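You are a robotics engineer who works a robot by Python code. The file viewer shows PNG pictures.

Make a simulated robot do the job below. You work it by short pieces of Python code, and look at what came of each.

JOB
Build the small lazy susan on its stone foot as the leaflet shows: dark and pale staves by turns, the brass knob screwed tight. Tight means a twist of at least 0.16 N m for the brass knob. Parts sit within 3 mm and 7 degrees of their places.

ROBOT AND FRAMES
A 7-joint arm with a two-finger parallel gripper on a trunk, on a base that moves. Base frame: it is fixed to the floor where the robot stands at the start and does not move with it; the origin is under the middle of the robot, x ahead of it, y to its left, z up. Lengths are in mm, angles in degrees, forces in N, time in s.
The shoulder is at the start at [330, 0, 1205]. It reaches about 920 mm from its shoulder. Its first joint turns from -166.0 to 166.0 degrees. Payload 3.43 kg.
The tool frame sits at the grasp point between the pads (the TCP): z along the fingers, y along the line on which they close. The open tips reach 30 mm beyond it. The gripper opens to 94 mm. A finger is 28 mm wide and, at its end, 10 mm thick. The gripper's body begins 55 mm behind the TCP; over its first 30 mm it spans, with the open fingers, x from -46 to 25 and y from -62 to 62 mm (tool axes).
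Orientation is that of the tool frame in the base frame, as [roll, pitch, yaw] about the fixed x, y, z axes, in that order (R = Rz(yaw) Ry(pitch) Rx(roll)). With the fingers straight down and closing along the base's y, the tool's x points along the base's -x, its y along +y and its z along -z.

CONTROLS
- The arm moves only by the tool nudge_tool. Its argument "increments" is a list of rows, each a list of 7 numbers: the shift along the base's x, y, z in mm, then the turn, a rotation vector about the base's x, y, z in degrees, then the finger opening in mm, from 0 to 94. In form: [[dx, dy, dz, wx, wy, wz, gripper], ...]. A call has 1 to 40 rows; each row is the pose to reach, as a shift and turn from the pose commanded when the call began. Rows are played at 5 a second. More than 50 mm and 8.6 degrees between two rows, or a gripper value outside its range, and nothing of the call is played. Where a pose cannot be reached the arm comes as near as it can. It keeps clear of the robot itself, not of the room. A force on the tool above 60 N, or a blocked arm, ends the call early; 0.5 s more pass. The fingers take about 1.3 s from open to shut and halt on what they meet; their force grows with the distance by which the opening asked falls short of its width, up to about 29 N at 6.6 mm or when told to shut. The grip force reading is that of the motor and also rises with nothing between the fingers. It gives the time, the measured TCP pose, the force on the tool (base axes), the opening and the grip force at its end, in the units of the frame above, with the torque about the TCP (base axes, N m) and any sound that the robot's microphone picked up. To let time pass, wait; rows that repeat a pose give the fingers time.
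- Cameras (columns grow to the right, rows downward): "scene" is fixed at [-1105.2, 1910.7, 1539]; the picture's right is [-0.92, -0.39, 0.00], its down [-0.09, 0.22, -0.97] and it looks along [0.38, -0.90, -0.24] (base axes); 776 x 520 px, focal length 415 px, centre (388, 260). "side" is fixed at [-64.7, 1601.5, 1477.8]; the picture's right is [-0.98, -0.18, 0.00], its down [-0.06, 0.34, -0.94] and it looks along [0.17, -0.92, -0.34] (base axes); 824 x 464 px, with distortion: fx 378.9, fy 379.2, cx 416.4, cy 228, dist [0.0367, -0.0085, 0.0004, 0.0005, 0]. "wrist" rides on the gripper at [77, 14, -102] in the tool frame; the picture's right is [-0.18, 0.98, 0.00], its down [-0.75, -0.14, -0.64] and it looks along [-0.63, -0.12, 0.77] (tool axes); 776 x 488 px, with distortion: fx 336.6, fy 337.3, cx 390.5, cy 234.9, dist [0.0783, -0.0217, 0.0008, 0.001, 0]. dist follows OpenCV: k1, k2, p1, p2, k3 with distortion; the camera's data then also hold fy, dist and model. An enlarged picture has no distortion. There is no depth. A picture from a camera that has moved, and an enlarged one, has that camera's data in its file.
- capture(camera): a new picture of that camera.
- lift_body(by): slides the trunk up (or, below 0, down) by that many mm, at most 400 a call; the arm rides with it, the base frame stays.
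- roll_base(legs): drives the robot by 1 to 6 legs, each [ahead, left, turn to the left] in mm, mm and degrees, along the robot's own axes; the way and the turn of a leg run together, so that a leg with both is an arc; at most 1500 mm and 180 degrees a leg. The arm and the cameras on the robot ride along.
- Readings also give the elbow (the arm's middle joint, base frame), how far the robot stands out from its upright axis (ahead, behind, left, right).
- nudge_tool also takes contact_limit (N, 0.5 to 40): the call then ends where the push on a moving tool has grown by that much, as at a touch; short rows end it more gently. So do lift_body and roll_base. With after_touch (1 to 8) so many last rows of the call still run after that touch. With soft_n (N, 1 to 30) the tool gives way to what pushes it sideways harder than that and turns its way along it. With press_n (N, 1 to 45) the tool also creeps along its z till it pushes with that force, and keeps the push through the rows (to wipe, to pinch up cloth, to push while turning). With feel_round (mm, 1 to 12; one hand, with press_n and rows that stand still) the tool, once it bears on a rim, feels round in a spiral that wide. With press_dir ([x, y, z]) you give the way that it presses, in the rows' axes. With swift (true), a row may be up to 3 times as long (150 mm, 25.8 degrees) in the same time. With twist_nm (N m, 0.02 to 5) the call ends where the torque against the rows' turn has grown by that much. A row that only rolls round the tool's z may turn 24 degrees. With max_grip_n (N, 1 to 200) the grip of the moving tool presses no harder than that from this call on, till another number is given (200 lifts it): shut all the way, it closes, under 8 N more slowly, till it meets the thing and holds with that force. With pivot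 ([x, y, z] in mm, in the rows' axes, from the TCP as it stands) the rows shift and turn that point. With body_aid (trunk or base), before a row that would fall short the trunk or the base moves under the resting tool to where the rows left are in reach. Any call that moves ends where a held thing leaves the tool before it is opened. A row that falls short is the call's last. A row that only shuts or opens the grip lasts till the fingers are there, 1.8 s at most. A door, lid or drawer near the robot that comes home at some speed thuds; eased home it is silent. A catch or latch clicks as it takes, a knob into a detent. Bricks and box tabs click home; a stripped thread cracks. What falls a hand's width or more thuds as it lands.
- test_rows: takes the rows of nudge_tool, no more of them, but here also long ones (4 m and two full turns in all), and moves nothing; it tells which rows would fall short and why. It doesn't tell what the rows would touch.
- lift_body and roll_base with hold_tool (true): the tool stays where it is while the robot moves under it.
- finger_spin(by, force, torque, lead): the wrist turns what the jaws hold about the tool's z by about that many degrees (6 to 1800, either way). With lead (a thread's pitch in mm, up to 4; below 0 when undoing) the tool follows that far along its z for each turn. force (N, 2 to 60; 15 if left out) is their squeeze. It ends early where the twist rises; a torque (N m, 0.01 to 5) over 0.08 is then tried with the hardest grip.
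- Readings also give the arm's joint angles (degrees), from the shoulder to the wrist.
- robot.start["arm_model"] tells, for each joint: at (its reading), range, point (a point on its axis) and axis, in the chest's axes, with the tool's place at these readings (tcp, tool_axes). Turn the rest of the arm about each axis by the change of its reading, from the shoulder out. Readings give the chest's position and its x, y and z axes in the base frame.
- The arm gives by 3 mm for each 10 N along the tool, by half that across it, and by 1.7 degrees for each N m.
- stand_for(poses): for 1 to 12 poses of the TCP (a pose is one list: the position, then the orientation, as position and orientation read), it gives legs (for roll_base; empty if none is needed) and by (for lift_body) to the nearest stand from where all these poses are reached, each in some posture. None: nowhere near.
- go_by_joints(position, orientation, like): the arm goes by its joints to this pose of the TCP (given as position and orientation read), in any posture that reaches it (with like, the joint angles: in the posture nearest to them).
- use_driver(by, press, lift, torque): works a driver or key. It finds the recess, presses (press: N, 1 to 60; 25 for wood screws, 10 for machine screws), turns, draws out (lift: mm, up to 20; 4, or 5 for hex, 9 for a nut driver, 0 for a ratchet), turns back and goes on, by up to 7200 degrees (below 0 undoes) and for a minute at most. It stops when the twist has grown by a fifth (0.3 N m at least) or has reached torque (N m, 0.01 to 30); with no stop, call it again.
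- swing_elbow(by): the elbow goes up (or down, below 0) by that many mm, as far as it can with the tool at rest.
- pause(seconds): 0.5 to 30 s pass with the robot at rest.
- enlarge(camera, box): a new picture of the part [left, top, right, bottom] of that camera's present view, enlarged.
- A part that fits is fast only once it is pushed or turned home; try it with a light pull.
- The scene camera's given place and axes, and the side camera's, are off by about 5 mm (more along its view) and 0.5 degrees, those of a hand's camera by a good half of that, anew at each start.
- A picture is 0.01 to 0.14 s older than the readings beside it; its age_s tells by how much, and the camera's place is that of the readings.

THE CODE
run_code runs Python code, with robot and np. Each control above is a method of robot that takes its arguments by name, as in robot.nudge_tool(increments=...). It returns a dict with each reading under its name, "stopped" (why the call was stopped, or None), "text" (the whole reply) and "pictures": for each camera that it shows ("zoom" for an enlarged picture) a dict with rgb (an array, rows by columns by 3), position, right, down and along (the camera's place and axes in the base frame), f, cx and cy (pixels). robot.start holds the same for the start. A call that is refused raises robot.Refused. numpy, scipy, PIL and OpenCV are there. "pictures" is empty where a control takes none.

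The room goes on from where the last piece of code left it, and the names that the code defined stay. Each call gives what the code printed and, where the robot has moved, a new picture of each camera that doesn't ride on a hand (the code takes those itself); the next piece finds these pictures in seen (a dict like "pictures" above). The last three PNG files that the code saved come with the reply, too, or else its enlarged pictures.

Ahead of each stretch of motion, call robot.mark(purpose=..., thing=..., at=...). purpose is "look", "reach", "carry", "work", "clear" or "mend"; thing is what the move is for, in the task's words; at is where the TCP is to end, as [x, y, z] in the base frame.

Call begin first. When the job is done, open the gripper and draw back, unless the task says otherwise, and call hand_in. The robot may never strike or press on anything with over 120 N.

Request:
begin()

```text
The code runs in /workdir/runs/start0.
t: 0.0
position: [602.9, 256.4, 1256.6]
orientation: [-179.9, 0.0, 179.9]
wrist_force: [0.4, -0.9, -0.1]
wrist_torque: [-0.03, -0.02, 0.02]
grip_width: 94.1
grasp_force: 0.1
joint angles: [9.3, 103.7, -60.5, 101.7, -68.7, 114.9, -79.2]
elbow: [688.1, -24.5, 1307.3]
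trunk travel left (down, up): [-400.0, 210.0]
robot x, y, heading: [-1.0, -1.4, 0.1]
stands out: [762.0, 450.0, 319.0, 290.0]
chest position: [329.9, -0.4, 1204.4]
chest axes: [[1.0, 0.0, -0.0002], [0.0, 1.0, -0.0001], [0.0002, 0.0001, 1.0]]
at 0 s; pictures: scene, side
```

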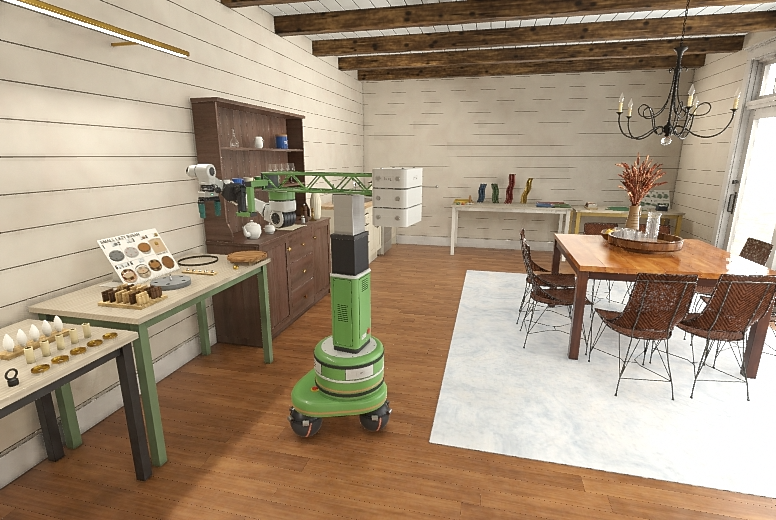

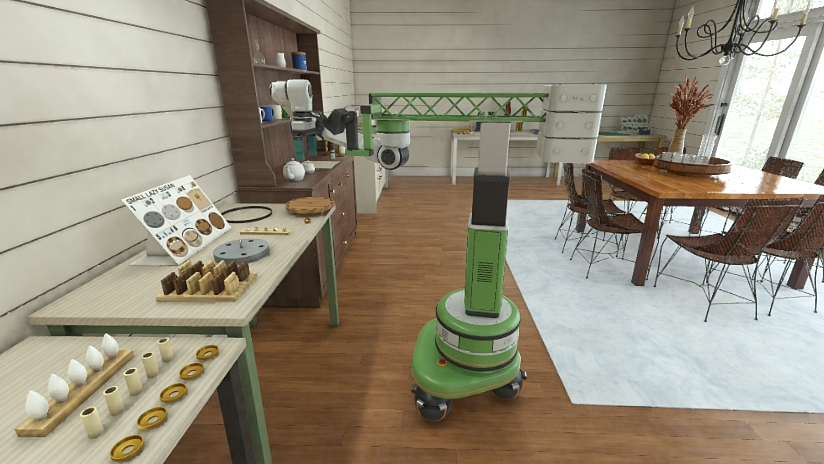

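```python
from PIL import Image
import cv2
print(robot.start.keys())
print(robot.start['arm_model'])
def save(p,name):
    Image.fromarray(p['rgb']).save(name)
r=robot.enlarge(camera='side',box=[110,165,240,275]); save(r['pictures']['zoom'],'a.png')
r=robot.enlarge(camera='side',box=[140,180,350,320]); save(r['pictures']['zoom'],'b.png')
r=robot.capture(camera='wrist'); save(r['pictures']['wrist'],'c.png'); print({k:v for k,v in r['pictures']['wrist'].items() if k!='rgb'})
```

```text
dict_keys(['stopped', 'text', 't', 'position', 'orientation', 'wrist_force', 'wrist_torque', 'grip_width', 'grasp_force', 'joint angles', 'elbow', 'trunk travel left (down, up)', 'robot x, y, heading', 'stands out', 'chest position', 'chest axes', 'pictures', 'arm_model'])
{'at': [9.34, 103.72, -60.47, 101.7, -68.7, 114.87, -79.23], 'range': [[-164.0, 164.0], [-66.0, 124.0], [-147.0, 147.0], [2.0, 147.0], [-164.0, 164.0], [-115.0, 115.0], [-172.0, 172.0]], 'point': [[-0.3, -0.1, 100.3], [-0.2, -0.1, 0.3], [106.4, -17.6, 26.7], [356.3, -25.6, 106.3], [373.9, 69.1, 163.0], [272.6, 256.4, 257.1], [272.6, 256.4, 187.1]], 'axis': [[0.0002, 0.0001, -1.0], [-0.1622, -0.9868, -0.0001], [0.9585, -0.1576, 0.2374], [-0.2838, -0.4529, 0.8452], [-0.1692, 0.8913, 0.4207], [-0.9825, -0.1865, -0.0001], [0.0001, 0.0001, -1.0]], 'slides': [False, False, False, False, False, False, False], 'tcp': [272.6, 256.5, 52.1], 'tool_axes': [[-1.0, 0.0004, -0.0001], [0.0004, 1.0, 0.0001], [0.0001, 0.0001, -1.0]]}
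{'position': array([ 526.4,  271.3, 1358.1]), 'right': array([0.184 , 0.9829, 0.0011]), 'down': array([ 0.7539, -0.1419,  0.6415]), 'along': array([ 0.6306, -0.1173, -0.7672]), 'f': 336.6, 'cx': 390.5, 'cy': 234.9, 'fy': 337.3, 'dist': array([ 0.0783, -0.0217,  0.0008,  0.001 ,  0.    ]), 'model': 'radial', 'age_s': 0.027}
at 0 s; pictures: a.png, b.png, c.png
```

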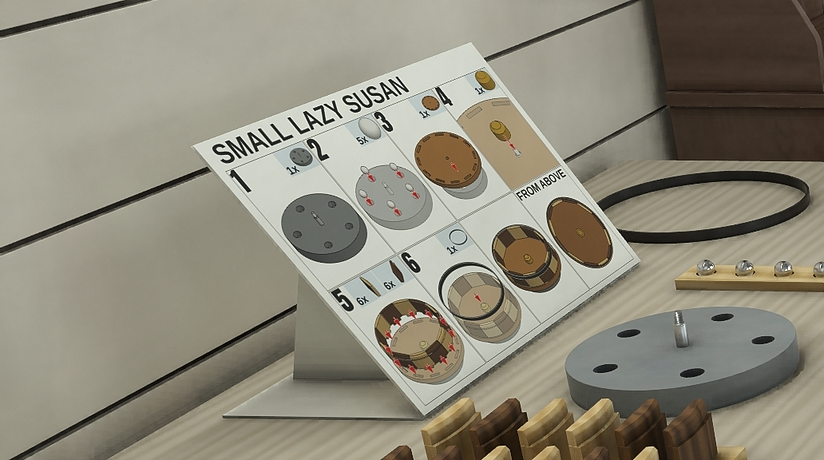

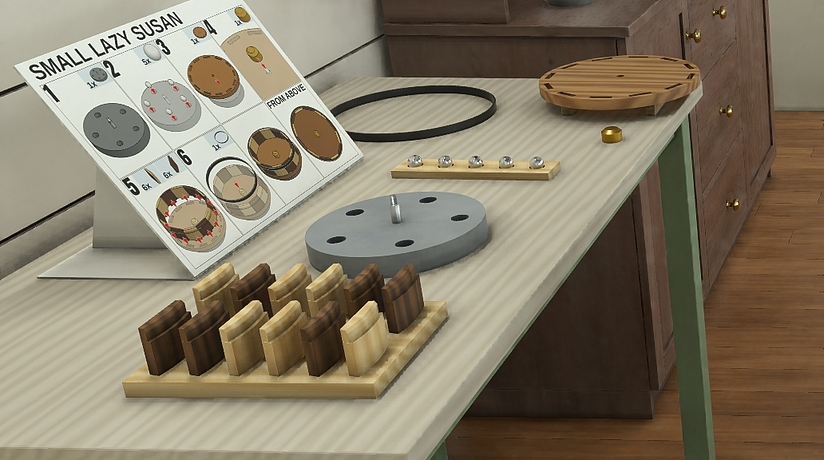

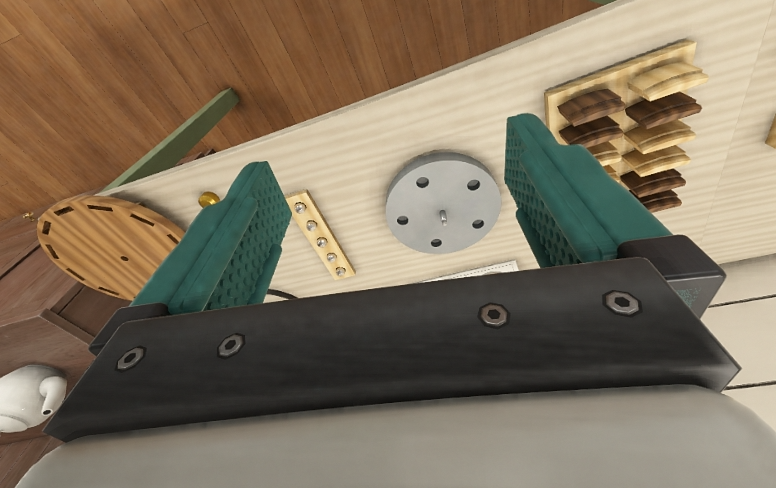

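```python
r=robot.enlarge(camera='side',box=[135,172,215,232]); save(r['pictures']['zoom'],'a.png')
r=robot.enlarge(camera='side',box=[155,205,235,265]); save(r['pictures']['zoom'],'b.png')
r=robot.enlarge(camera='scene',box=[95,222,185,287]); save(r['pictures']['zoom'],'c.png')
```

```text
at 0 s; pictures: a.png, b.png, c.png
```

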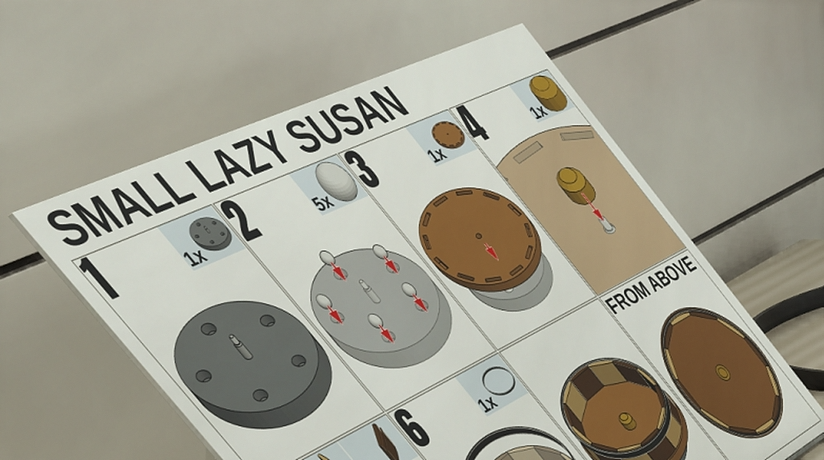

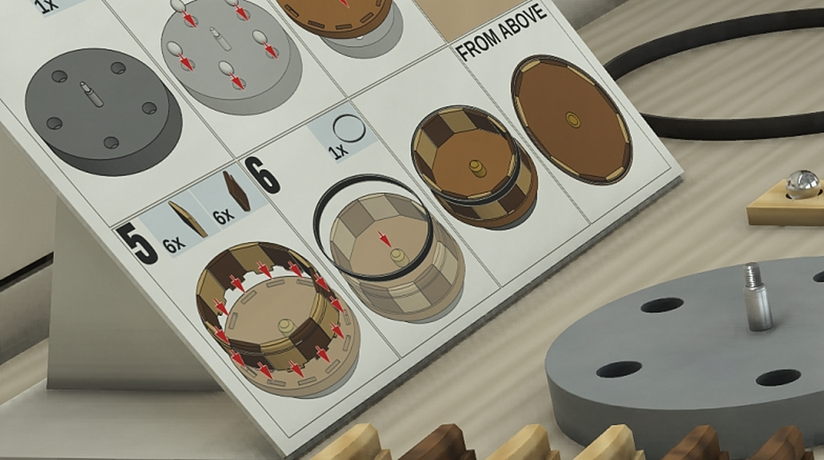

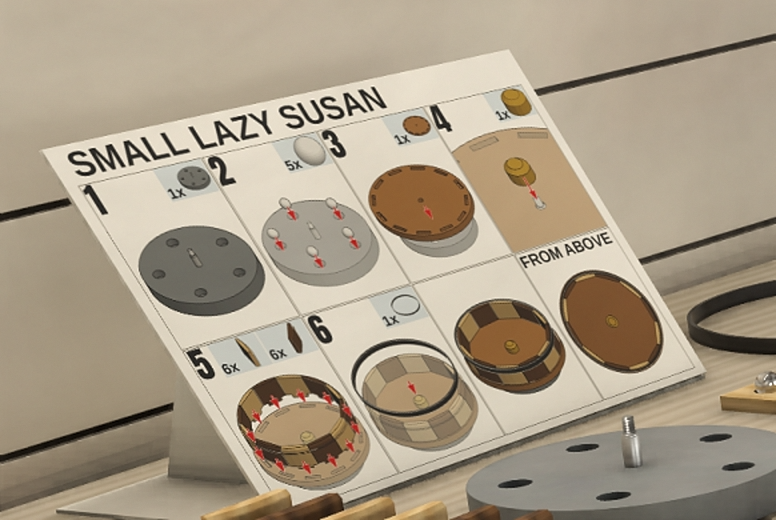

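```python
import json
P={}
def zoom(cam,box,name):
    r=robot.enlarge(camera=cam,box=box); p=r['pictures']['zoom']; save(p,name+'.png'); P[name]=p; return p
def ray(p,u,v):
    if p.get('dist') is not None and np.any(p['dist']):
        K=np.array([[p['f'],0,p['cx']],[0,p.get('fy',p['f']),p['cy']],[0,0,1.]])
        x,y=cv2.undistortPoints(np.array([[[u,v]]],float),K,np.array(p['dist'],float))[0,0]
    else:
        x,y=(u-p['cx'])/p['f'],(v-p['cy'])/p.get('fy',p['f'])
    d=np.array(p['right'])*x+np.array(p['down'])*y+np.array(p['along'])
    return np.array(p['position'],float),d/np.linalg.norm(d)
def onz(p,u,v,z):
    o,d=ray(p,u,v); return o+d*(z-o[2])/d[2]
def proj(p,X):
    X=np.atleast_2d(np.array(X,float))-np.array(p['position'])
    c=np.stack([X@np.array(p['right']),X@np.array(p['down']),X@np.array(p['along'])],1)
    K=np.array([[p['f'],0,p['cx']],[0,p.get('fy',p['f']),p['cy']],[0,0,1.]])
    D=np.array(p['dist'],float) if p.get('dist') is not None else np.zeros(5)
    uv,_=cv2.projectPoints(c.reshape(-1,1,3),np.zeros(3),np.zeros(3),K,D)
    return uv[:,0,:]
def tri(obs):
    A=np.zeros((3,3));b=np.zeros(3);R=[]
    for p,u,v in obs:
        o,d=ray(p,u,v);M=np.eye(3)-np.outer(d,d);A+=M;b+=M@o;R.append((o,M))
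    X=np.linalg.solve(A,b)
    return X,[round(float(np.linalg.norm(M@(X-o))),1) for o,M in R]
np.set_printoptions(precision=2,suppress=True,linewidth=150)
P['w0']=robot.capture(camera='wrist')['pictures']['wrist']
p=zoom('side',[205,215,305,275],'s_foot'); print({k:v for k,v in p.items() if k!='rgb'},p['rgb'].shape)
zoom('side',[270,185,350,235],'s_plate')
zoom('side',[150,245,265,310],'s_staves')
```

```text
{'position': array([ -64.7, 1601.5, 1477.8]), 'right': array([-0.98, -0.18,  0.  ]), 'down': array([-0.06,  0.34, -0.94]), 'along': array([ 0.17, -0.92, -0.34]), 'f': 2914.6, 'cx': 1644.1, 'cy': 99.6, 'age_s': 0.067} (460, 824, 3)
at 0 s; pictures: s_foot.png, s_plate.png, s_staves.png
```

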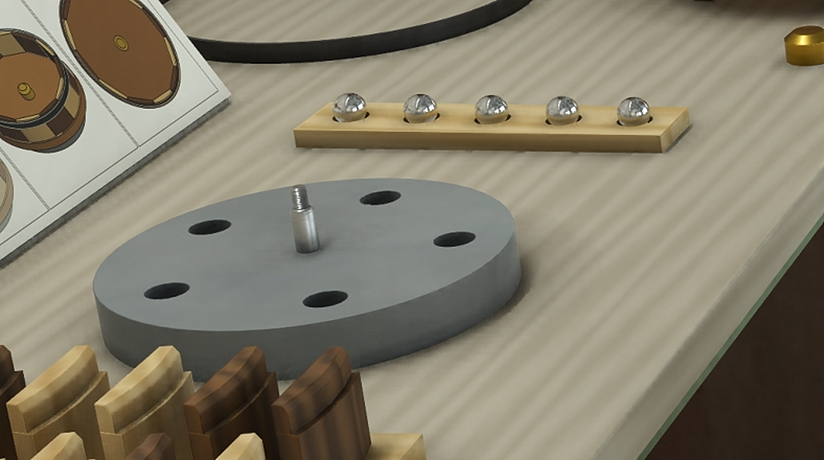

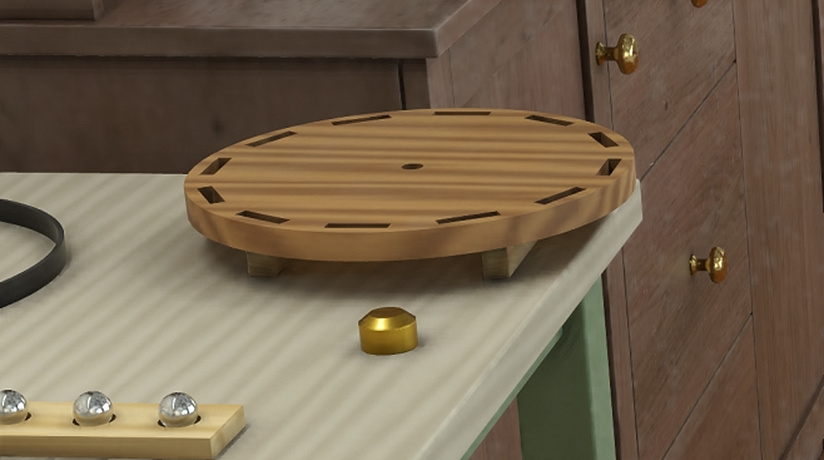

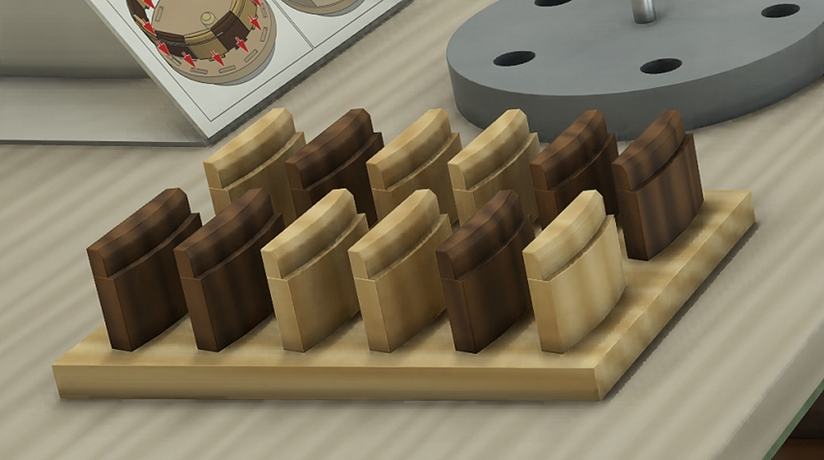

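```python
zoom('scene',[140,252,230,302],'c_foot')
zoom('scene',[205,235,285,285],'c_plate')
zoom('scene',[90,268,180,323],'c_staves')
```

```text
at 0 s; pictures: c_foot.png, c_plate.png, c_staves.png
```

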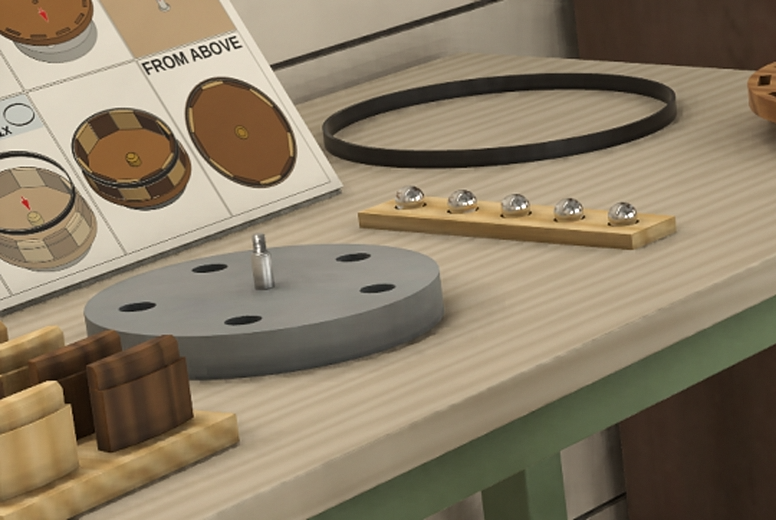

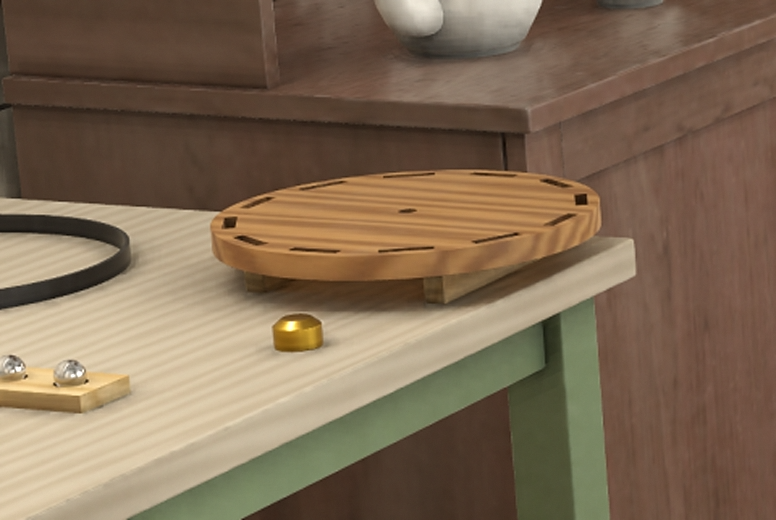

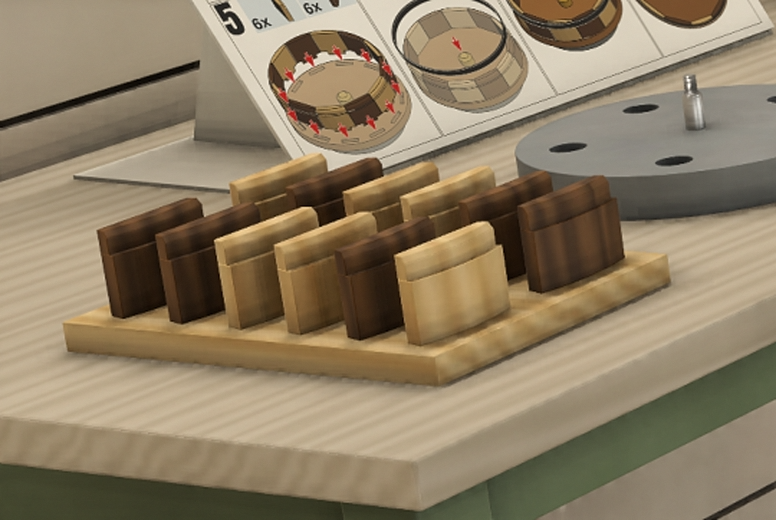

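```python
p=zoom('wrist',[270,130,520,290],'w_foot');print({k:v for k,v in p.items() if k!='rgb'},p['rgb'].shape)
zoom('wrist',[20,160,250,310],'w_plate')
zoom('wrist',[490,30,776,220],'w_staves')
```

```text
{'position': array([ 526.4,  271.3, 1358.1]), 'right': array([0.18, 0.98, 0.  ]), 'down': array([ 0.75, -0.14,  0.64]), 'along': array([ 0.63, -0.12, -0.77]), 'f': 1032.9, 'cx': 375.0, 'cy': 319.0, 'age_s': 0.027} (487, 776, 3)
at 0 s; pictures: w_foot.png, w_plate.png, w_staves.png
```

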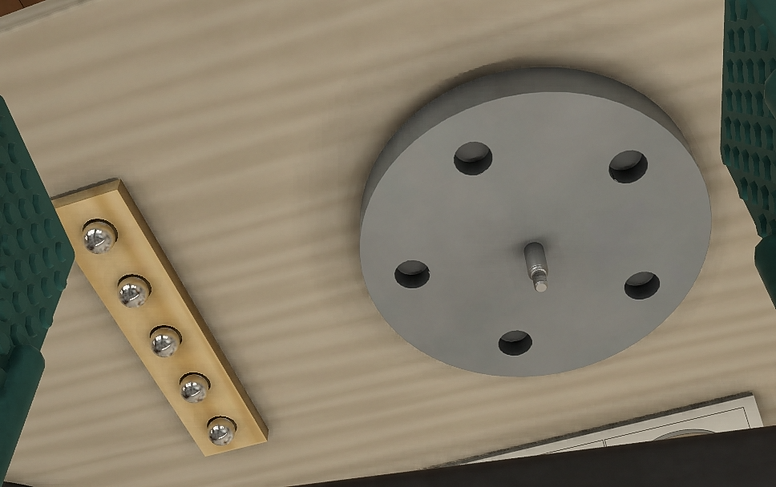

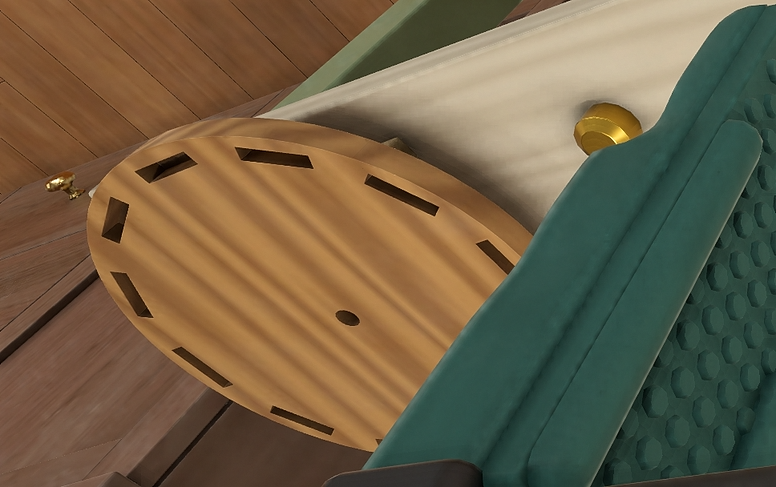

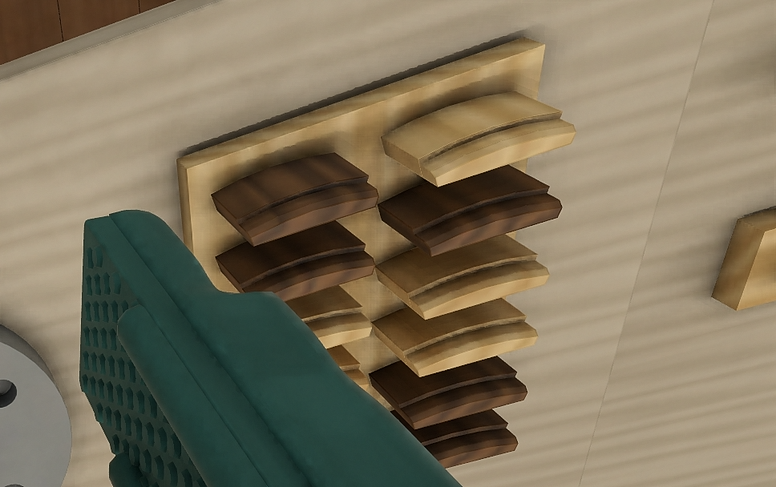

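```python
np.set_printoptions(precision=3,suppress=True,linewidth=150)
for n in ['s_foot','c_foot','w_foot']: print({k:v for k,v in P[n].items() if k!='rgb'})
F={
'pin_top':[('s_foot',299,186),('c_foot',258,236),('w_foot',542,287)],
'pin_base':[('s_foot',307,249),('c_foot',264,287),('w_foot',533,248)],
'b1':[('s_foot',634,111),('c_foot',623,213),('w_foot',98,238)],
'b2':[('s_foot',562,110),('c_foot',569,209),('w_foot',132,293)],
'b3':[('s_foot',491,109),('c_foot',515,205),('w_foot',164,343)],
'b4':[('s_foot',420,108),('c_foot',462,201),('w_foot',194,389)],
'b5':[('s_foot',350,107),('c_foot',410,197),('w_foot',221,432)],
'h1':[('s_foot',454,239),('c_foot',377,289),('w_foot',473,158)],
'h2':[('s_foot',325,299),('c_foot',243,320),('w_foot',628,166)],
'h3':[('s_foot',167,291),('c_foot',137,307),('w_foot',642,285)],
'h4':[('s_foot',209,227),('c_foot',209,268),('w_foot',515,343)],
'h5':[('s_foot',380,198),('c_foot',353,258),('w_foot',411,274)],
'plate':[('s_plate',412,166),('c_plate',407,211),('w_plate',347,318)],
'knob':[('s_plate',387,312),('c_plate',297,318),('w_plate',598,141)],
'rackc':[('s_staves',596,369),('c_staves',438,357),('w_staves',545,44)],
'rackd':[('s_staves',751,192),('c_staves',667,255),('w_staves',186,167)],
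}
for k,o in F.items():
    oo=[(P[a],u,v) for a,u,v in o]
    print(k,tri(oo),tri([oo[0],oo[2]]),tri([oo[1],oo[2]]))
```

```text
{'position': array([ -64.7, 1601.5, 1477.8]), 'right': array([-0.984, -0.177,  0.   ]), 'down': array([-0.061,  0.339, -0.939]), 'along': array([ 0.166, -0.924, -0.345]), 'f': 2914.6, 'cx': 1644.1, 'cy': 99.6, 'age_s': 0.067}
{'position': array([-1105.2,  1910.7,  1539. ]), 'right': array([-0.922, -0.387,  0.   ]), 'down': array([-0.093,  0.222, -0.971]), 'along': array([ 0.375, -0.895, -0.241]), 'f': 3577.7, 'cx': 2138.3, 'cy': 113.4, 'age_s': 0.093}
{'position': array([ 526.4,  271.3, 1358.1]), 'right': array([0.184, 0.983, 0.001]), 'down': array([ 0.754, -0.142,  0.641]), 'along': array([ 0.631, -0.117, -0.767]), 'f': 1032.9, 'cx': 375.0, 'cy': 319.0, 'age_s': 0.027}
pin_top (array([904.52 , 300.474, 894.291]), [1.6, 4.2, 2.9]) (array([903.131, 298.692, 893.951]), [0.8, 0.8]) (array([906.464, 300.516, 893.028]), [3.4, 3.4])
pin_base (array([904.855, 300.478, 858.132]), [0.5, 4.8, 4.4]) (array([903.991, 298.373, 856.479]), [1.9, 1.9]) (array([905.391, 300.497, 857.819]), [4.6, 4.6])
b1 (array([853.669,  43.823, 848.937]), [1.9, 4.6, 3.5]) (array([854.269,  39.697, 845.635]), [0.6, 0.6]) (array([853.924,  44.102, 850.061]), [4.0, 4.0])
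b2 (array([898.697,  49.658, 848.508]), [1.6, 4.8, 3.8]) (array([899.237,  45.705, 845.403]), [0.9, 0.9]) (array([898.998,  49.83 , 849.357]), [4.2, 4.2])
b3 (array([942.964,  56.341, 848.451]), [1.5, 5.2, 4.0]) (array([943.321,  52.493, 845.572]), [0.9, 0.9]) (array([943.717,  56.295, 848.869]), [4.5, 4.5])
b4 (array([986.977,  63.231, 848.483]), [1.4, 5.2, 4.0]) (array([987.162,  59.69 , 845.897]), [1.0, 1.0]) (array([988.039,  63.027, 848.556]), [4.6, 4.6])
b5 (array([1031.112,   69.428,  848.375]), [1.5, 5.2, 3.8]) (array([1031.077,   66.145,  846.067]), [0.8, 0.8]) (array([1032.783,   69.008,  848.075]), [4.5, 4.5])
h1 (array([835.517, 272.624, 857.758]), [0.9, 4.4, 3.5]) (array([834.626, 270.552, 856.461]), [1.2, 1.2]) (array([836.349, 272.644, 857.443]), [3.9, 3.9])
h2 (array([857.044, 357.652, 857.687]), [0.7, 4.1, 3.5]) (array([856.211, 355.911, 856.319]), [1.3, 1.3]) (array([857.628, 357.727, 857.499]), [3.8, 3.8])
h3 (array([944.695, 363.504, 857.66 ]), [1.1, 4.3, 3.3]) (array([943.657, 361.755, 856.528]), [1.1, 1.1]) (array([945.887, 363.642, 857.082]), [3.8, 3.8])
h4 (array([977.493, 282.042, 858.098]), [1.2, 4.7, 3.6]) (array([976.461, 280.024, 856.791]), [1.1, 1.1]) (array([979.006, 282.022, 857.427]), [4.1, 4.1])
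h5 (array([909.981, 225.392, 857.733]), [1.1, 4.8, 3.7]) (array([909.138, 223.062, 856.216]), [1.1, 1.1]) (array([911.172, 225.313, 857.294]), [4.3, 4.3])
plate (array([ 884.37 , -305.095,  877.615]), [2.6, 3.8, 3.3]) (array([ 888.606, -316.642,  872.   ]), [0.1, 0.1]) (array([ 884.886, -304.624,  878.902]), [3.3, 3.3])
knob (array([ 811.108, -112.082,  852.217]), [1.6, 4.3, 4.0]) (array([ 812.518, -118.57 ,  848.286]), [1.2, 1.2]) (array([ 810.811, -111.388,  853.591]), [4.1, 4.1])
rackc (array([703.611, 643.451, 844.446]), [0.3, 1.9, 1.9]) (array([703.294, 642.937, 843.493]), [0.9, 0.9]) (array([703.497, 643.277, 844.675]), [1.9, 1.9])
rackd (array([735.084, 467.654, 844.375]), [0.3, 3.7, 3.5]) (array([734.309, 466.181, 842.935]), [1.5, 1.5]) (array([735.197, 467.635, 844.523]), [3.6, 3.6])
at 0 s; pictures: none, as the robot has not moved
```

```python
zoom('side',[205,195,285,235],'s_hoop')
zoom('scene',[170,245,230,285],'c_hoop')
zoom('side',[20,180,350,360],'s_table')
```

```text
at 0 s; pictures: s_hoop.png, c_hoop.png, s_table.png
```

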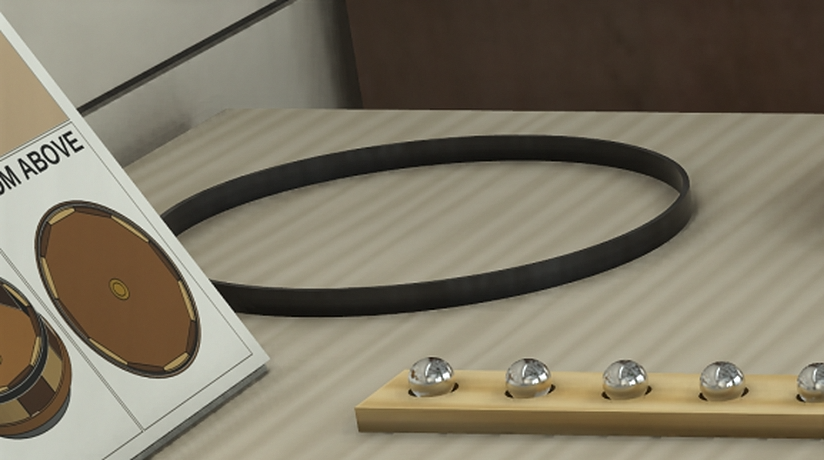

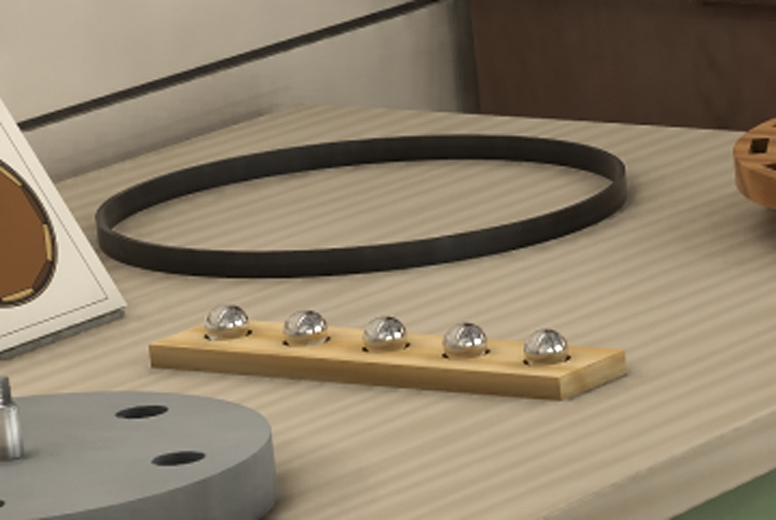

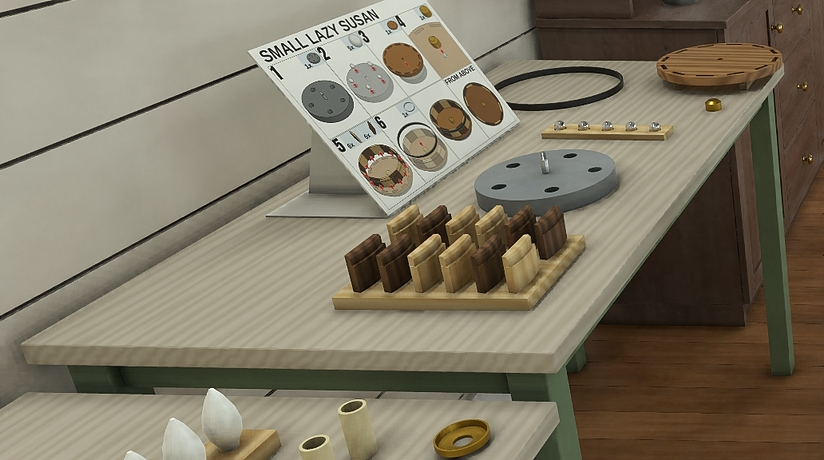

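```python
from scipy.optimize import least_squares
from scipy.spatial.transform import Rotation as Rot
def adj(p,c):
    q=dict(p); R=Rot.from_rotvec(np.radians(c[3:6])).as_matrix()
    q['position']=np.array(p['position'])+c[:3]
    for k in ('right','down','along'): q[k]=R@np.array(p[k])
    return q
F['tabc']=[('s_table',556,369),('c_staves',417,462)]
F['tabc']=[('s_table',556,369-0),('c_staves',419,511)]
F['tabfar']=[('s_plate',639,181),('c_plate',635,239)]
F['brk']=[('s_foot',690,108),('c_foot',676,217),('w_foot',54,200)]
del F['brk']
F['brk2']=[('s_foot',295,129),('c_foot',358,212),('w_foot',267,441)]
keys=list(F)
X0=np.array([tri([(P[a],u,v) for a,u,v in F[k]])[0] for k in keys])
def res(x):
    C={'s':x[:6],'c':x[6:12],'w':x[12:18]}; X=x[18:].reshape(-1,3); r=[]
    for k,Xk in zip(keys,X):
        for a,u,v in F[k]:
            r+=list((proj(adj(P[a],C[a[0]]),Xk)[0]-[u,v])/1.0)
    r+=list(x[:3]/3.5)+list(x[3:6]/.3)+list(x[6:9]/3.5)+list(x[9:12]/.3)+list(x[12:15]/1.8)+list(x[15:18]/.17)
    D=dict(zip(keys,X))
    for g in (['b1','b2','b3','b4','b5'],['h1','h2','h3','h4','h5'],['rackc','rackd']):
        z=np.array([D[k][2] for k in g]); r+=list((z-z.mean())/.05)
    r+=list((D['pin_top']-D['pin_base'])[:2]/.1)
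    return np.array(r)
s=least_squares(res,np.r_[np.zeros(18),X0.ravel()]); 
print(s.x[:18].reshape(3,6), np.abs(s.fun).max())
C0={'s':s.x[:6],'c':s.x[6:12],'w':s.x[12:18]}
D=dict(zip(keys,s.x[18:].reshape(-1,3)))
for k in keys: print(k,D[k])
A={n:adj(p,C0[n[0]]) for n,p in P.items()}
def circ(pts):
    pts=np.array(pts)[:,:2]; M=np.c_[2*pts,np.ones(len(pts))]; s=np.linalg.lstsq(M,(pts**2).sum(1),rcond=None)[0]
    r=np.sqrt(s[2]+s[0]**2+s[1]**2); return s[:2],r,np.linalg.norm(pts-s[:2],axis=1)-r
zf=D['h1'][2]; zp=D['plate'][2]
print('foot',circ([onz(A['w_foot'],u,v,zf) for u,v in [(360,250),(711,220),(550,92),(520,377),(400,330),(670,320),(420,140)]]))
print('foot',circ([onz(A['s_foot'],u,v,zf) for u,v in [(93,287),(517,225),(400,178),(230,331),(400,307)]]))
print('plate',circ([onz(A['s_plate'],u,v,zp) for u,v in [(184,187),(635,155),(470,108),(350,233),(500,219),(300,126)]]))
print('plate',circ([onz(A['w_plate'],u,v,zp) for u,v in [(87,230),(240,136),(400,180),(230,398),(130,320)]]))
print('holes',circ([D['h%d'%i] for i in range(1,6)]))
```

```text
[[-3.548 -2.884 -0.282 -0.09   0.111  0.165]
 [ 1.372  2.196  2.08   0.059  0.072 -0.216]
 [ 0.576  0.182 -0.475 -0.135 -0.099 -0.008]] 3.170599774110542
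pin_top [903.831 297.287 893.432]
pin_base [903.845 297.294 857.23 ]
b1 [854.721  38.468 846.393]
b2 [899.493  44.713 846.391]
b3 [943.753  51.502 846.391]
b4 [987.844  58.428 846.392]
b5 [1031.867   64.782  846.392]
h1 [834.82  269.287 856.756]
h2 [856.192 354.446 856.756]
h3 [943.715 360.338 856.756]
h4 [976.96  278.6   856.759]
h5 [909.324 222.036 856.754]
plate [ 890.873 -319.855  871.73 ]
knob [ 813.705 -120.468  848.447]
rackc [702.929 639.901 843.395]
rackd [734.316 464.333 843.395]
tabc [622.685 718.037 796.501]
tabfar [ 802.379 -459.604  826.853]
brk2 [1052.407   92.764  840.514]
foot (array([904.939, 298.349]), np.float64(104.1234704037952), array([ 1.392, -1.461,  0.387,  0.147, -1.741,  1.498, -0.267]))
foot (array([901.968, 297.568]), np.float64(105.77447998712468), array([ 0.158, -1.266,  0.542, -1.245,  1.781]))
plate (array([ 889.544, -319.714]), np.float64(134.0292752195247), array([-0.27 , -0.674,  1.501,  1.254, -0.704, -1.13 ]))
plate (array([ 890.16 , -320.654]), np.float64(131.4244173973587), array([-0.458,  0.728, -0.469,  0.237, -0.042]))
holes (array([904.292, 296.824]), np.float64(74.88398718450931), array([-0.154,  0.175, -0.129,  0.034,  0.073]))
at 0 s; pictures: none, as the robot has not moved
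```

```python
zt=827.3
print('hoop',circ([onz(A['s_hoop'],u,v,zt) for u,v in [(330,317),(500,294),(640,255),(693,218),(520,160),(400,168),(240,209)]]))
print('hoop',circ([onz(A['c_hoop'],u,v,zt) for u,v in [(260,277),(450,259),(600,220),(110,254),(470,159),(300,173)]]))
print('leaflet bottom',onz(A['s_table'],520,122,zt),onz(A['s_table'],389,216,zt))
zoom('side',[255,65,385,175],'s_hand')
zoom('scene',[175,150,275,230],'c_hand')
def toolR(o): return Rot.from_euler('xyz',o,degrees=True).as_matrix()
R0=toolR(robot.start['orientation']);p0=np.array(robot.start['position'])
def ontoolz(p,u,v,z,R=R0,t=p0,ax=2):
    o,d=ray(p,u,v);o=R.T@(o-t);d=R.T@d;return o+d*(z-o[ax])/d[ax]
for uv in [(122,322),(645,258),(95,345),(725,275),(685,236),(620,245)]: print(uv,ontoolz(P['w0'],*uv,-55))
for uv in [(247,162),(267,162),(292,212),(508,117),(530,114),(505,183)]: print(uv,ontoolz(P['w0'],*uv,30))
```

```text
hoop (array([1192.408, -177.764]), np.float64(127.97218664393495), array([ 5.025, -4.901, -0.947,  1.557,  0.211,  2.077, -3.287]))
hoop (array([1195.772, -175.714]), np.float64(127.91028325460414), array([ 1.398, -3.239,  1.407,  1.07 ,  1.648, -2.377]))
leaflet bottom [1152.323   16.085  827.3  ] [1085.681  432.186  827.3  ]
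(122, 322) [ 24.898 -54.296 -55.   ]
(645, 258) [ 24.224  52.674 -55.   ]
(95, 345) [ 18.41 -65.65 -55.  ]
(725, 275) [ 16.979  67.947 -55.   ]
(685, 236) [ 28.675  57.659 -55.   ]
(620, 245) [ 28.399  47.63  -55.   ]
(247, 162) [ 19.35  -57.739  30.   ]
(267, 162) [ 17.906 -49.496  30.   ]
(292, 212) [ -8.857 -48.836  30.   ]
(508, 117) [18.675 50.704 30.   ]
(530, 114) [18.184 58.86  30.   ]
(505, 183) [-11.331  50.739  30.   ]
at 0 s; pictures: s_hand.png, c_hand.png
```

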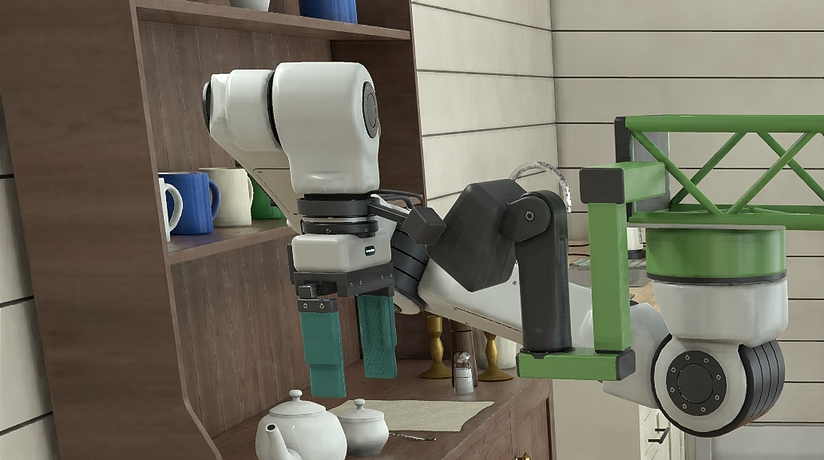

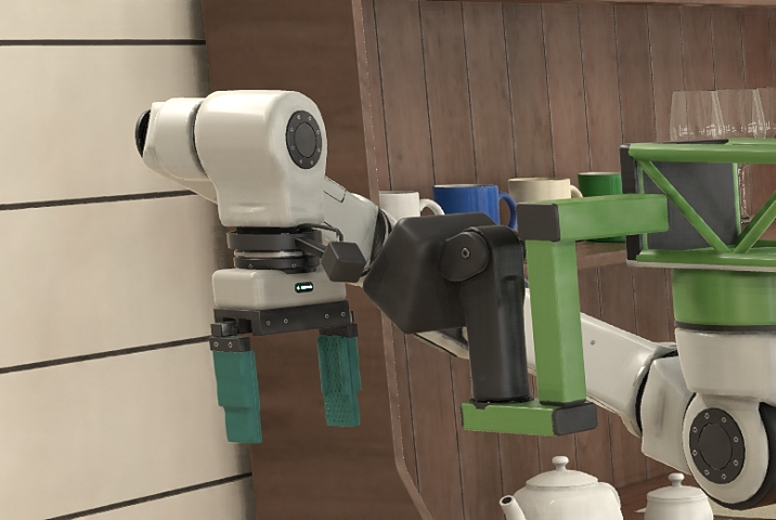

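```python
zoom('wrist',[120,140,340,320],'w_fl')
zoom('wrist',[470,95,730,280],'w_fr')
zoom('side',[283,112,338,164],'s_fing')
```

```text
at 0 s; pictures: w_fl.png, w_fr.png, s_fing.png
```

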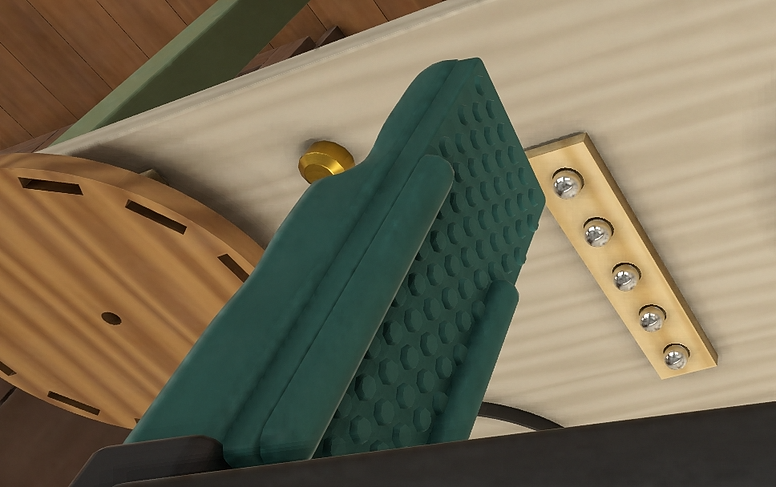

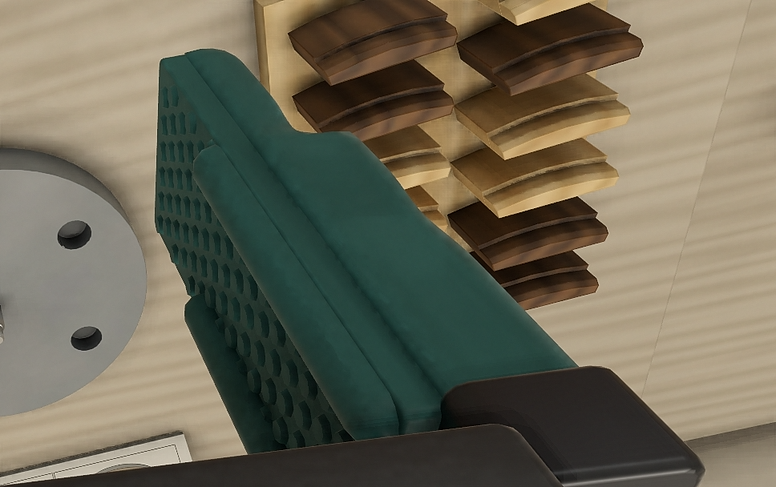

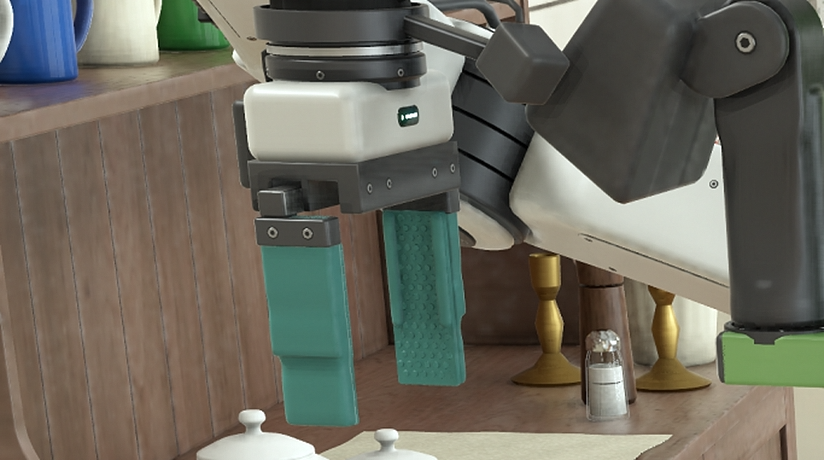

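```python
for n,pts,y in [('w_fl',[(481,59),(545,200),(440,157),(517,287)],-47),('w_fr',[(160,59),(156,230),(197,152),(186,302)],47)]:
    for uv in pts: print(n,uv,ontoolz(P[n],*uv,y,ax=1))
for n,pts in [('w_fl',[(481,59),(440,62),(368,160),(312,182),(255,270),(130,440)]),('w_fr',[(160,59),(225,51),(297,130),(355,135),(425,215),(575,365)])]:
    for uv in pts: print(n,uv,ontoolz(P[n],*uv,14,ax=0))
for uv in [(286,421),(357,423),(282,362),(353,362),(262,246),(330,246),(257,218),(332,218)]: print(uv,ontoolz(adj(P['s_fing'],C0['s']),*uv,59,ax=1))
am=robot.start['arm_model']
def fk(q,full=False):
    Rm=np.eye(3);t=np.zeros(3);pts=[];axs=[]
    for i in range(7):
        a=np.array(am['axis'][i]);a=a/np.linalg.norm(a);p=np.array(am['point'][i])
        pts.append(Rm@p+t);axs.append(Rm@a)
        Ri=Rot.from_rotvec(a*np.radians(q[i]-am['at'][i])).as_matrix()
        t=t+Rm@(p-Ri@p);Rm=Rm@Ri
    out=(Rm@np.array(am['tcp'])+t,Rm@np.array(am['tool_axes']).T)
    return out+(np.array(pts),np.array(axs)) if full else out
print(fk([0,0,0,0,0,0,0],True))
```

```text
w_fl (481, 59) [ 20.056 -47.     25.612]
w_fl (545, 200) [ -6.805 -47.     25.28 ]
w_fl (440, 157) [ 17.805 -47.      2.13 ]
w_fl (517, 287) [ -7.816 -47.      4.103]
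w_fr (160, 59) [24.042 47.    17.632]
w_fr (156, 230) [-2.361 47.    16.705]
w_fr (197, 152) [19.23  47.    -0.123]
w_fr (186, 302) [-4.145 47.     0.459]
w_fl (481, 59) [ 14.    -53.606  39.247]
w_fl (440, 62) [ 14.    -61.557  40.947]
w_fl (368, 160) [ 14.    -63.122  11.411]
w_fl (312, 182) [ 14.    -70.391   7.724]
w_fl (255, 270) [ 14.    -69.423 -12.01 ]
w_fl (130, 440) [ 14.    -69.986 -39.355]
w_fr (160, 59) [14.    53.201 40.43 ]
w_fr (225, 51) [14.   62.88 39.13]
w_fr (297, 130) [14.    63.339 10.587]
w_fr (355, 135) [14.    69.17   6.829]
w_fr (425, 215) [ 14.     68.461 -13.166]
w_fr (575, 365) [ 14.     68.927 -39.618]
(286, 421) [-6.774 59.    22.236]
(357, 423) [24.528 59.    21.993]
(282, 362) [-5.749 59.    -1.897]
(353, 362) [25.444 59.    -2.857]
(262, 246) [ -9.063  59.    -48.36 ]
(330, 246) [ 20.495  59.    -49.089]
(257, 218) [ -9.927  59.    -59.418]
(332, 218) [ 22.577  59.    -60.172]
(array([   0.014,  -64.518, -904.556]), array([[-1., -0.,  0.],
       [-0.,  1.,  0.],
       [-0.,  0., -1.]]), array([[  -0.3  ,   -0.1  ,  100.3  ],
       [  -0.199,   -0.087,    0.3  ],
       [  -0.172,   -0.055, -110.906],
       [  37.41 ,   -0.017, -370.594],
       [  -0.099,   -0.056, -475.883],
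       [  -0.042,  -64.619, -699.556],
       [  -0.015,  -64.619, -769.556]]), array([[ 0.,  0., -1.],
       [ 0., -1., -0.],
       [ 0.,  0., -1.],
       [ 0., -1., -0.],
       [ 0.,  0., -1.],
       [ 0., -1., -0.],
       [ 0.,  0., -1.]]))
at 0 s; pictures: none, as the robot has not moved
```

```python
sh=adj(P['s_hand'],C0['s']);ch=adj(P['c_hand'],C0['c'])
print('head',tri([(sh,490,235),(ch,425,270)]),'tilt screw',tri([(sh,529,215),(ch,465,253)]),'brk',tri([(sh,520,365),(ch,465,415)]))
TA=8.7; U=np.array([np.cos(np.radians(TA)),np.sin(np.radians(TA)),0]);V=np.array([-U[1],U[0],0]);Z=np.array([0,0,1.])
def Rdown(yaw): return toolR([180,0,180+yaw])   # yaw 0: camera on the robot's side
def Rside(az,up=1,tilt=0):
    z=np.array([np.cos(np.radians(az))*np.cos(np.radians(tilt)),np.sin(np.radians(az))*np.cos(np.radians(tilt)),-np.sin(np.radians(tilt))])
    x=np.cross(up*Z,z);x/=np.linalg.norm(x);return np.c_[x,np.cross(z,x),z]
def eul(R): return list(map(float,Rot.from_matrix(R).as_euler('xyz',degrees=True)))
FC=np.array([904.2,297,0]);PC=np.array([890,-320,0])
def pose(p,R): return list(map(float,p))+eul(R)
poses=[pose([1032,65,872],Rdown(TA)),pose([855,38,872],Rdown(TA)),pose(FC+75*U+890*Z,Rdown(TA)),
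 pose(PC-125*U+862*Z,Rside(TA)),pose(FC-125*U+885*Z,Rside(TA)),pose([814,-120,860],Rdown(TA)),
 pose([900,640,900],Rdown(TA+90)),pose([750,500,900],Rdown(TA+90)),pose(FC+115*U+940*Z,Rdown(TA+90)),pose([1070,-190,860],Rdown(TA+90))]
print(robot.stand_for(poses=poses)['text'])
```

```text
head (array([ 470.51 ,  230.449, 1364.678]), [0.5, 0.5]) tilt screw (array([ 436.963,  221.388, 1379.863]), [1.1, 1.1]) brk (array([ 455.375,  216.876, 1249.438]), [0.3, 0.3])
legs: [[300.0, 150.0, 0.0]]
by: -100.0
at 0 s; pictures: scene, side
```

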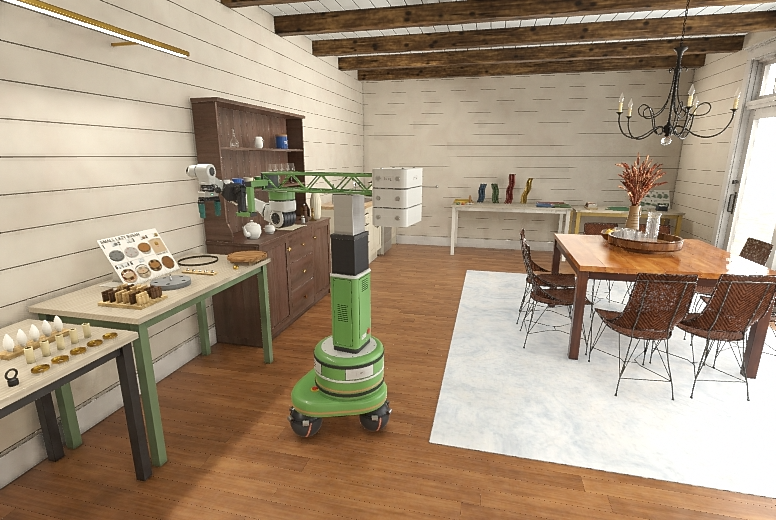

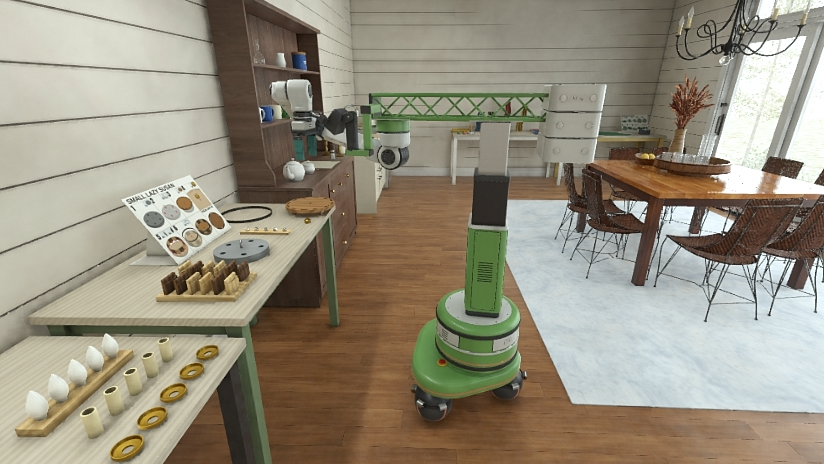

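```python
cmd={'p':p0.copy(),'R':R0.copy(),'g':94.}
def rowsto(ps,base=None):
    out=[]
    for p,R,g in ps:
        w=np.degrees(Rot.from_matrix(R@cmd['R'].T).as_rotvec())
        out.append([float(x) for x in np.r_[np.array(p,float)-cmd['p'],w,g]])
    return out
for B in ([230,120,0],[200,150,0]):
    B=np.array(B,float)
    seqs={'ball/plate':[([855,38,1000],Rdown(TA)),([855,38,872],Rdown(TA)),([1032,65,872],Rdown(TA)),(FC+75*U+890*Z,Rdown(TA)),(FC-75*U+990*Z,Rdown(TA)),
       (PC-260*U+900*Z,Rside(TA)),(PC-125*U+862*Z,Rside(TA)),(PC-125*U+940*Z,Rside(TA)),(FC-125*U+940*Z,Rside(TA)),(FC-125*U+880*Z,Rside(TA)),(FC-200*U+880*Z,Rside(TA)),([814,-120,950],Rdown(TA)),([814,-120,860],Rdown(TA))],
      'staves':[([750,500,1000],Rdown(TA+90)),([750,500,900],Rdown(TA+90)),([900,640,900],Rdown(TA+90)),(FC+115*U+1000*Z,Rdown(TA)),(FC+115*U+940*Z,Rdown(TA-90)),([750,500,1000],Rdown(TA-90)),([750,620,900],Rdown(TA-90)),(FC-115*U+940*Z,Rdown(TA-90)),([1070,-190,860],Rdown(TA-90))]}
    for n,s_ in seqs.items():
        r=robot.test_rows(increments=rowsto([(np.array(p)-B,R,40) for p,R in s_])); print(B,n,r['text'])
```

```text
[230. 120.   0.] ball/plate would fall short: row 1, 2, 3, 4, 5, 6, 7, 8, 9, 10, 11, 12, 13 (row 1: the arm would meet the robot's body; short by 412.0 mm and 9.0 degrees; another posture of the arm reaches the last pose; with body_aid the robot looks for a place from which the rows are in reach)
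[230. 120.   0.] staves would fall short: row 3, 4 (row 3: joint 7 at its end (1 is at the shoulder); short by 142.0 mm and 0.0 degrees; another posture of the arm reaches the last pose; with body_aid the robot looks for a place from which the rows are in reach)
[200. 150.   0.] ball/plate would fall short: row 1, 2, 3, 4, 5, 6, 7, 8, 9, 10, 11, 12, 13 (row 1: the arm would meet the robot's body; short by 438.0 mm and 9.0 degrees; another posture of the arm reaches the last pose; with body_aid the robot looks for a place from which the rows are in reach)
[200. 150.   0.] staves would fall short: row 3, 4 (row 3: joint 7 at its end (1 is at the shoulder); short by 154.0 mm and 1.0 degrees; another posture of the arm reaches the last pose; with body_aid the robot looks for a place from which the rows are in reach)
at 0 s; pictures: scene, side
```

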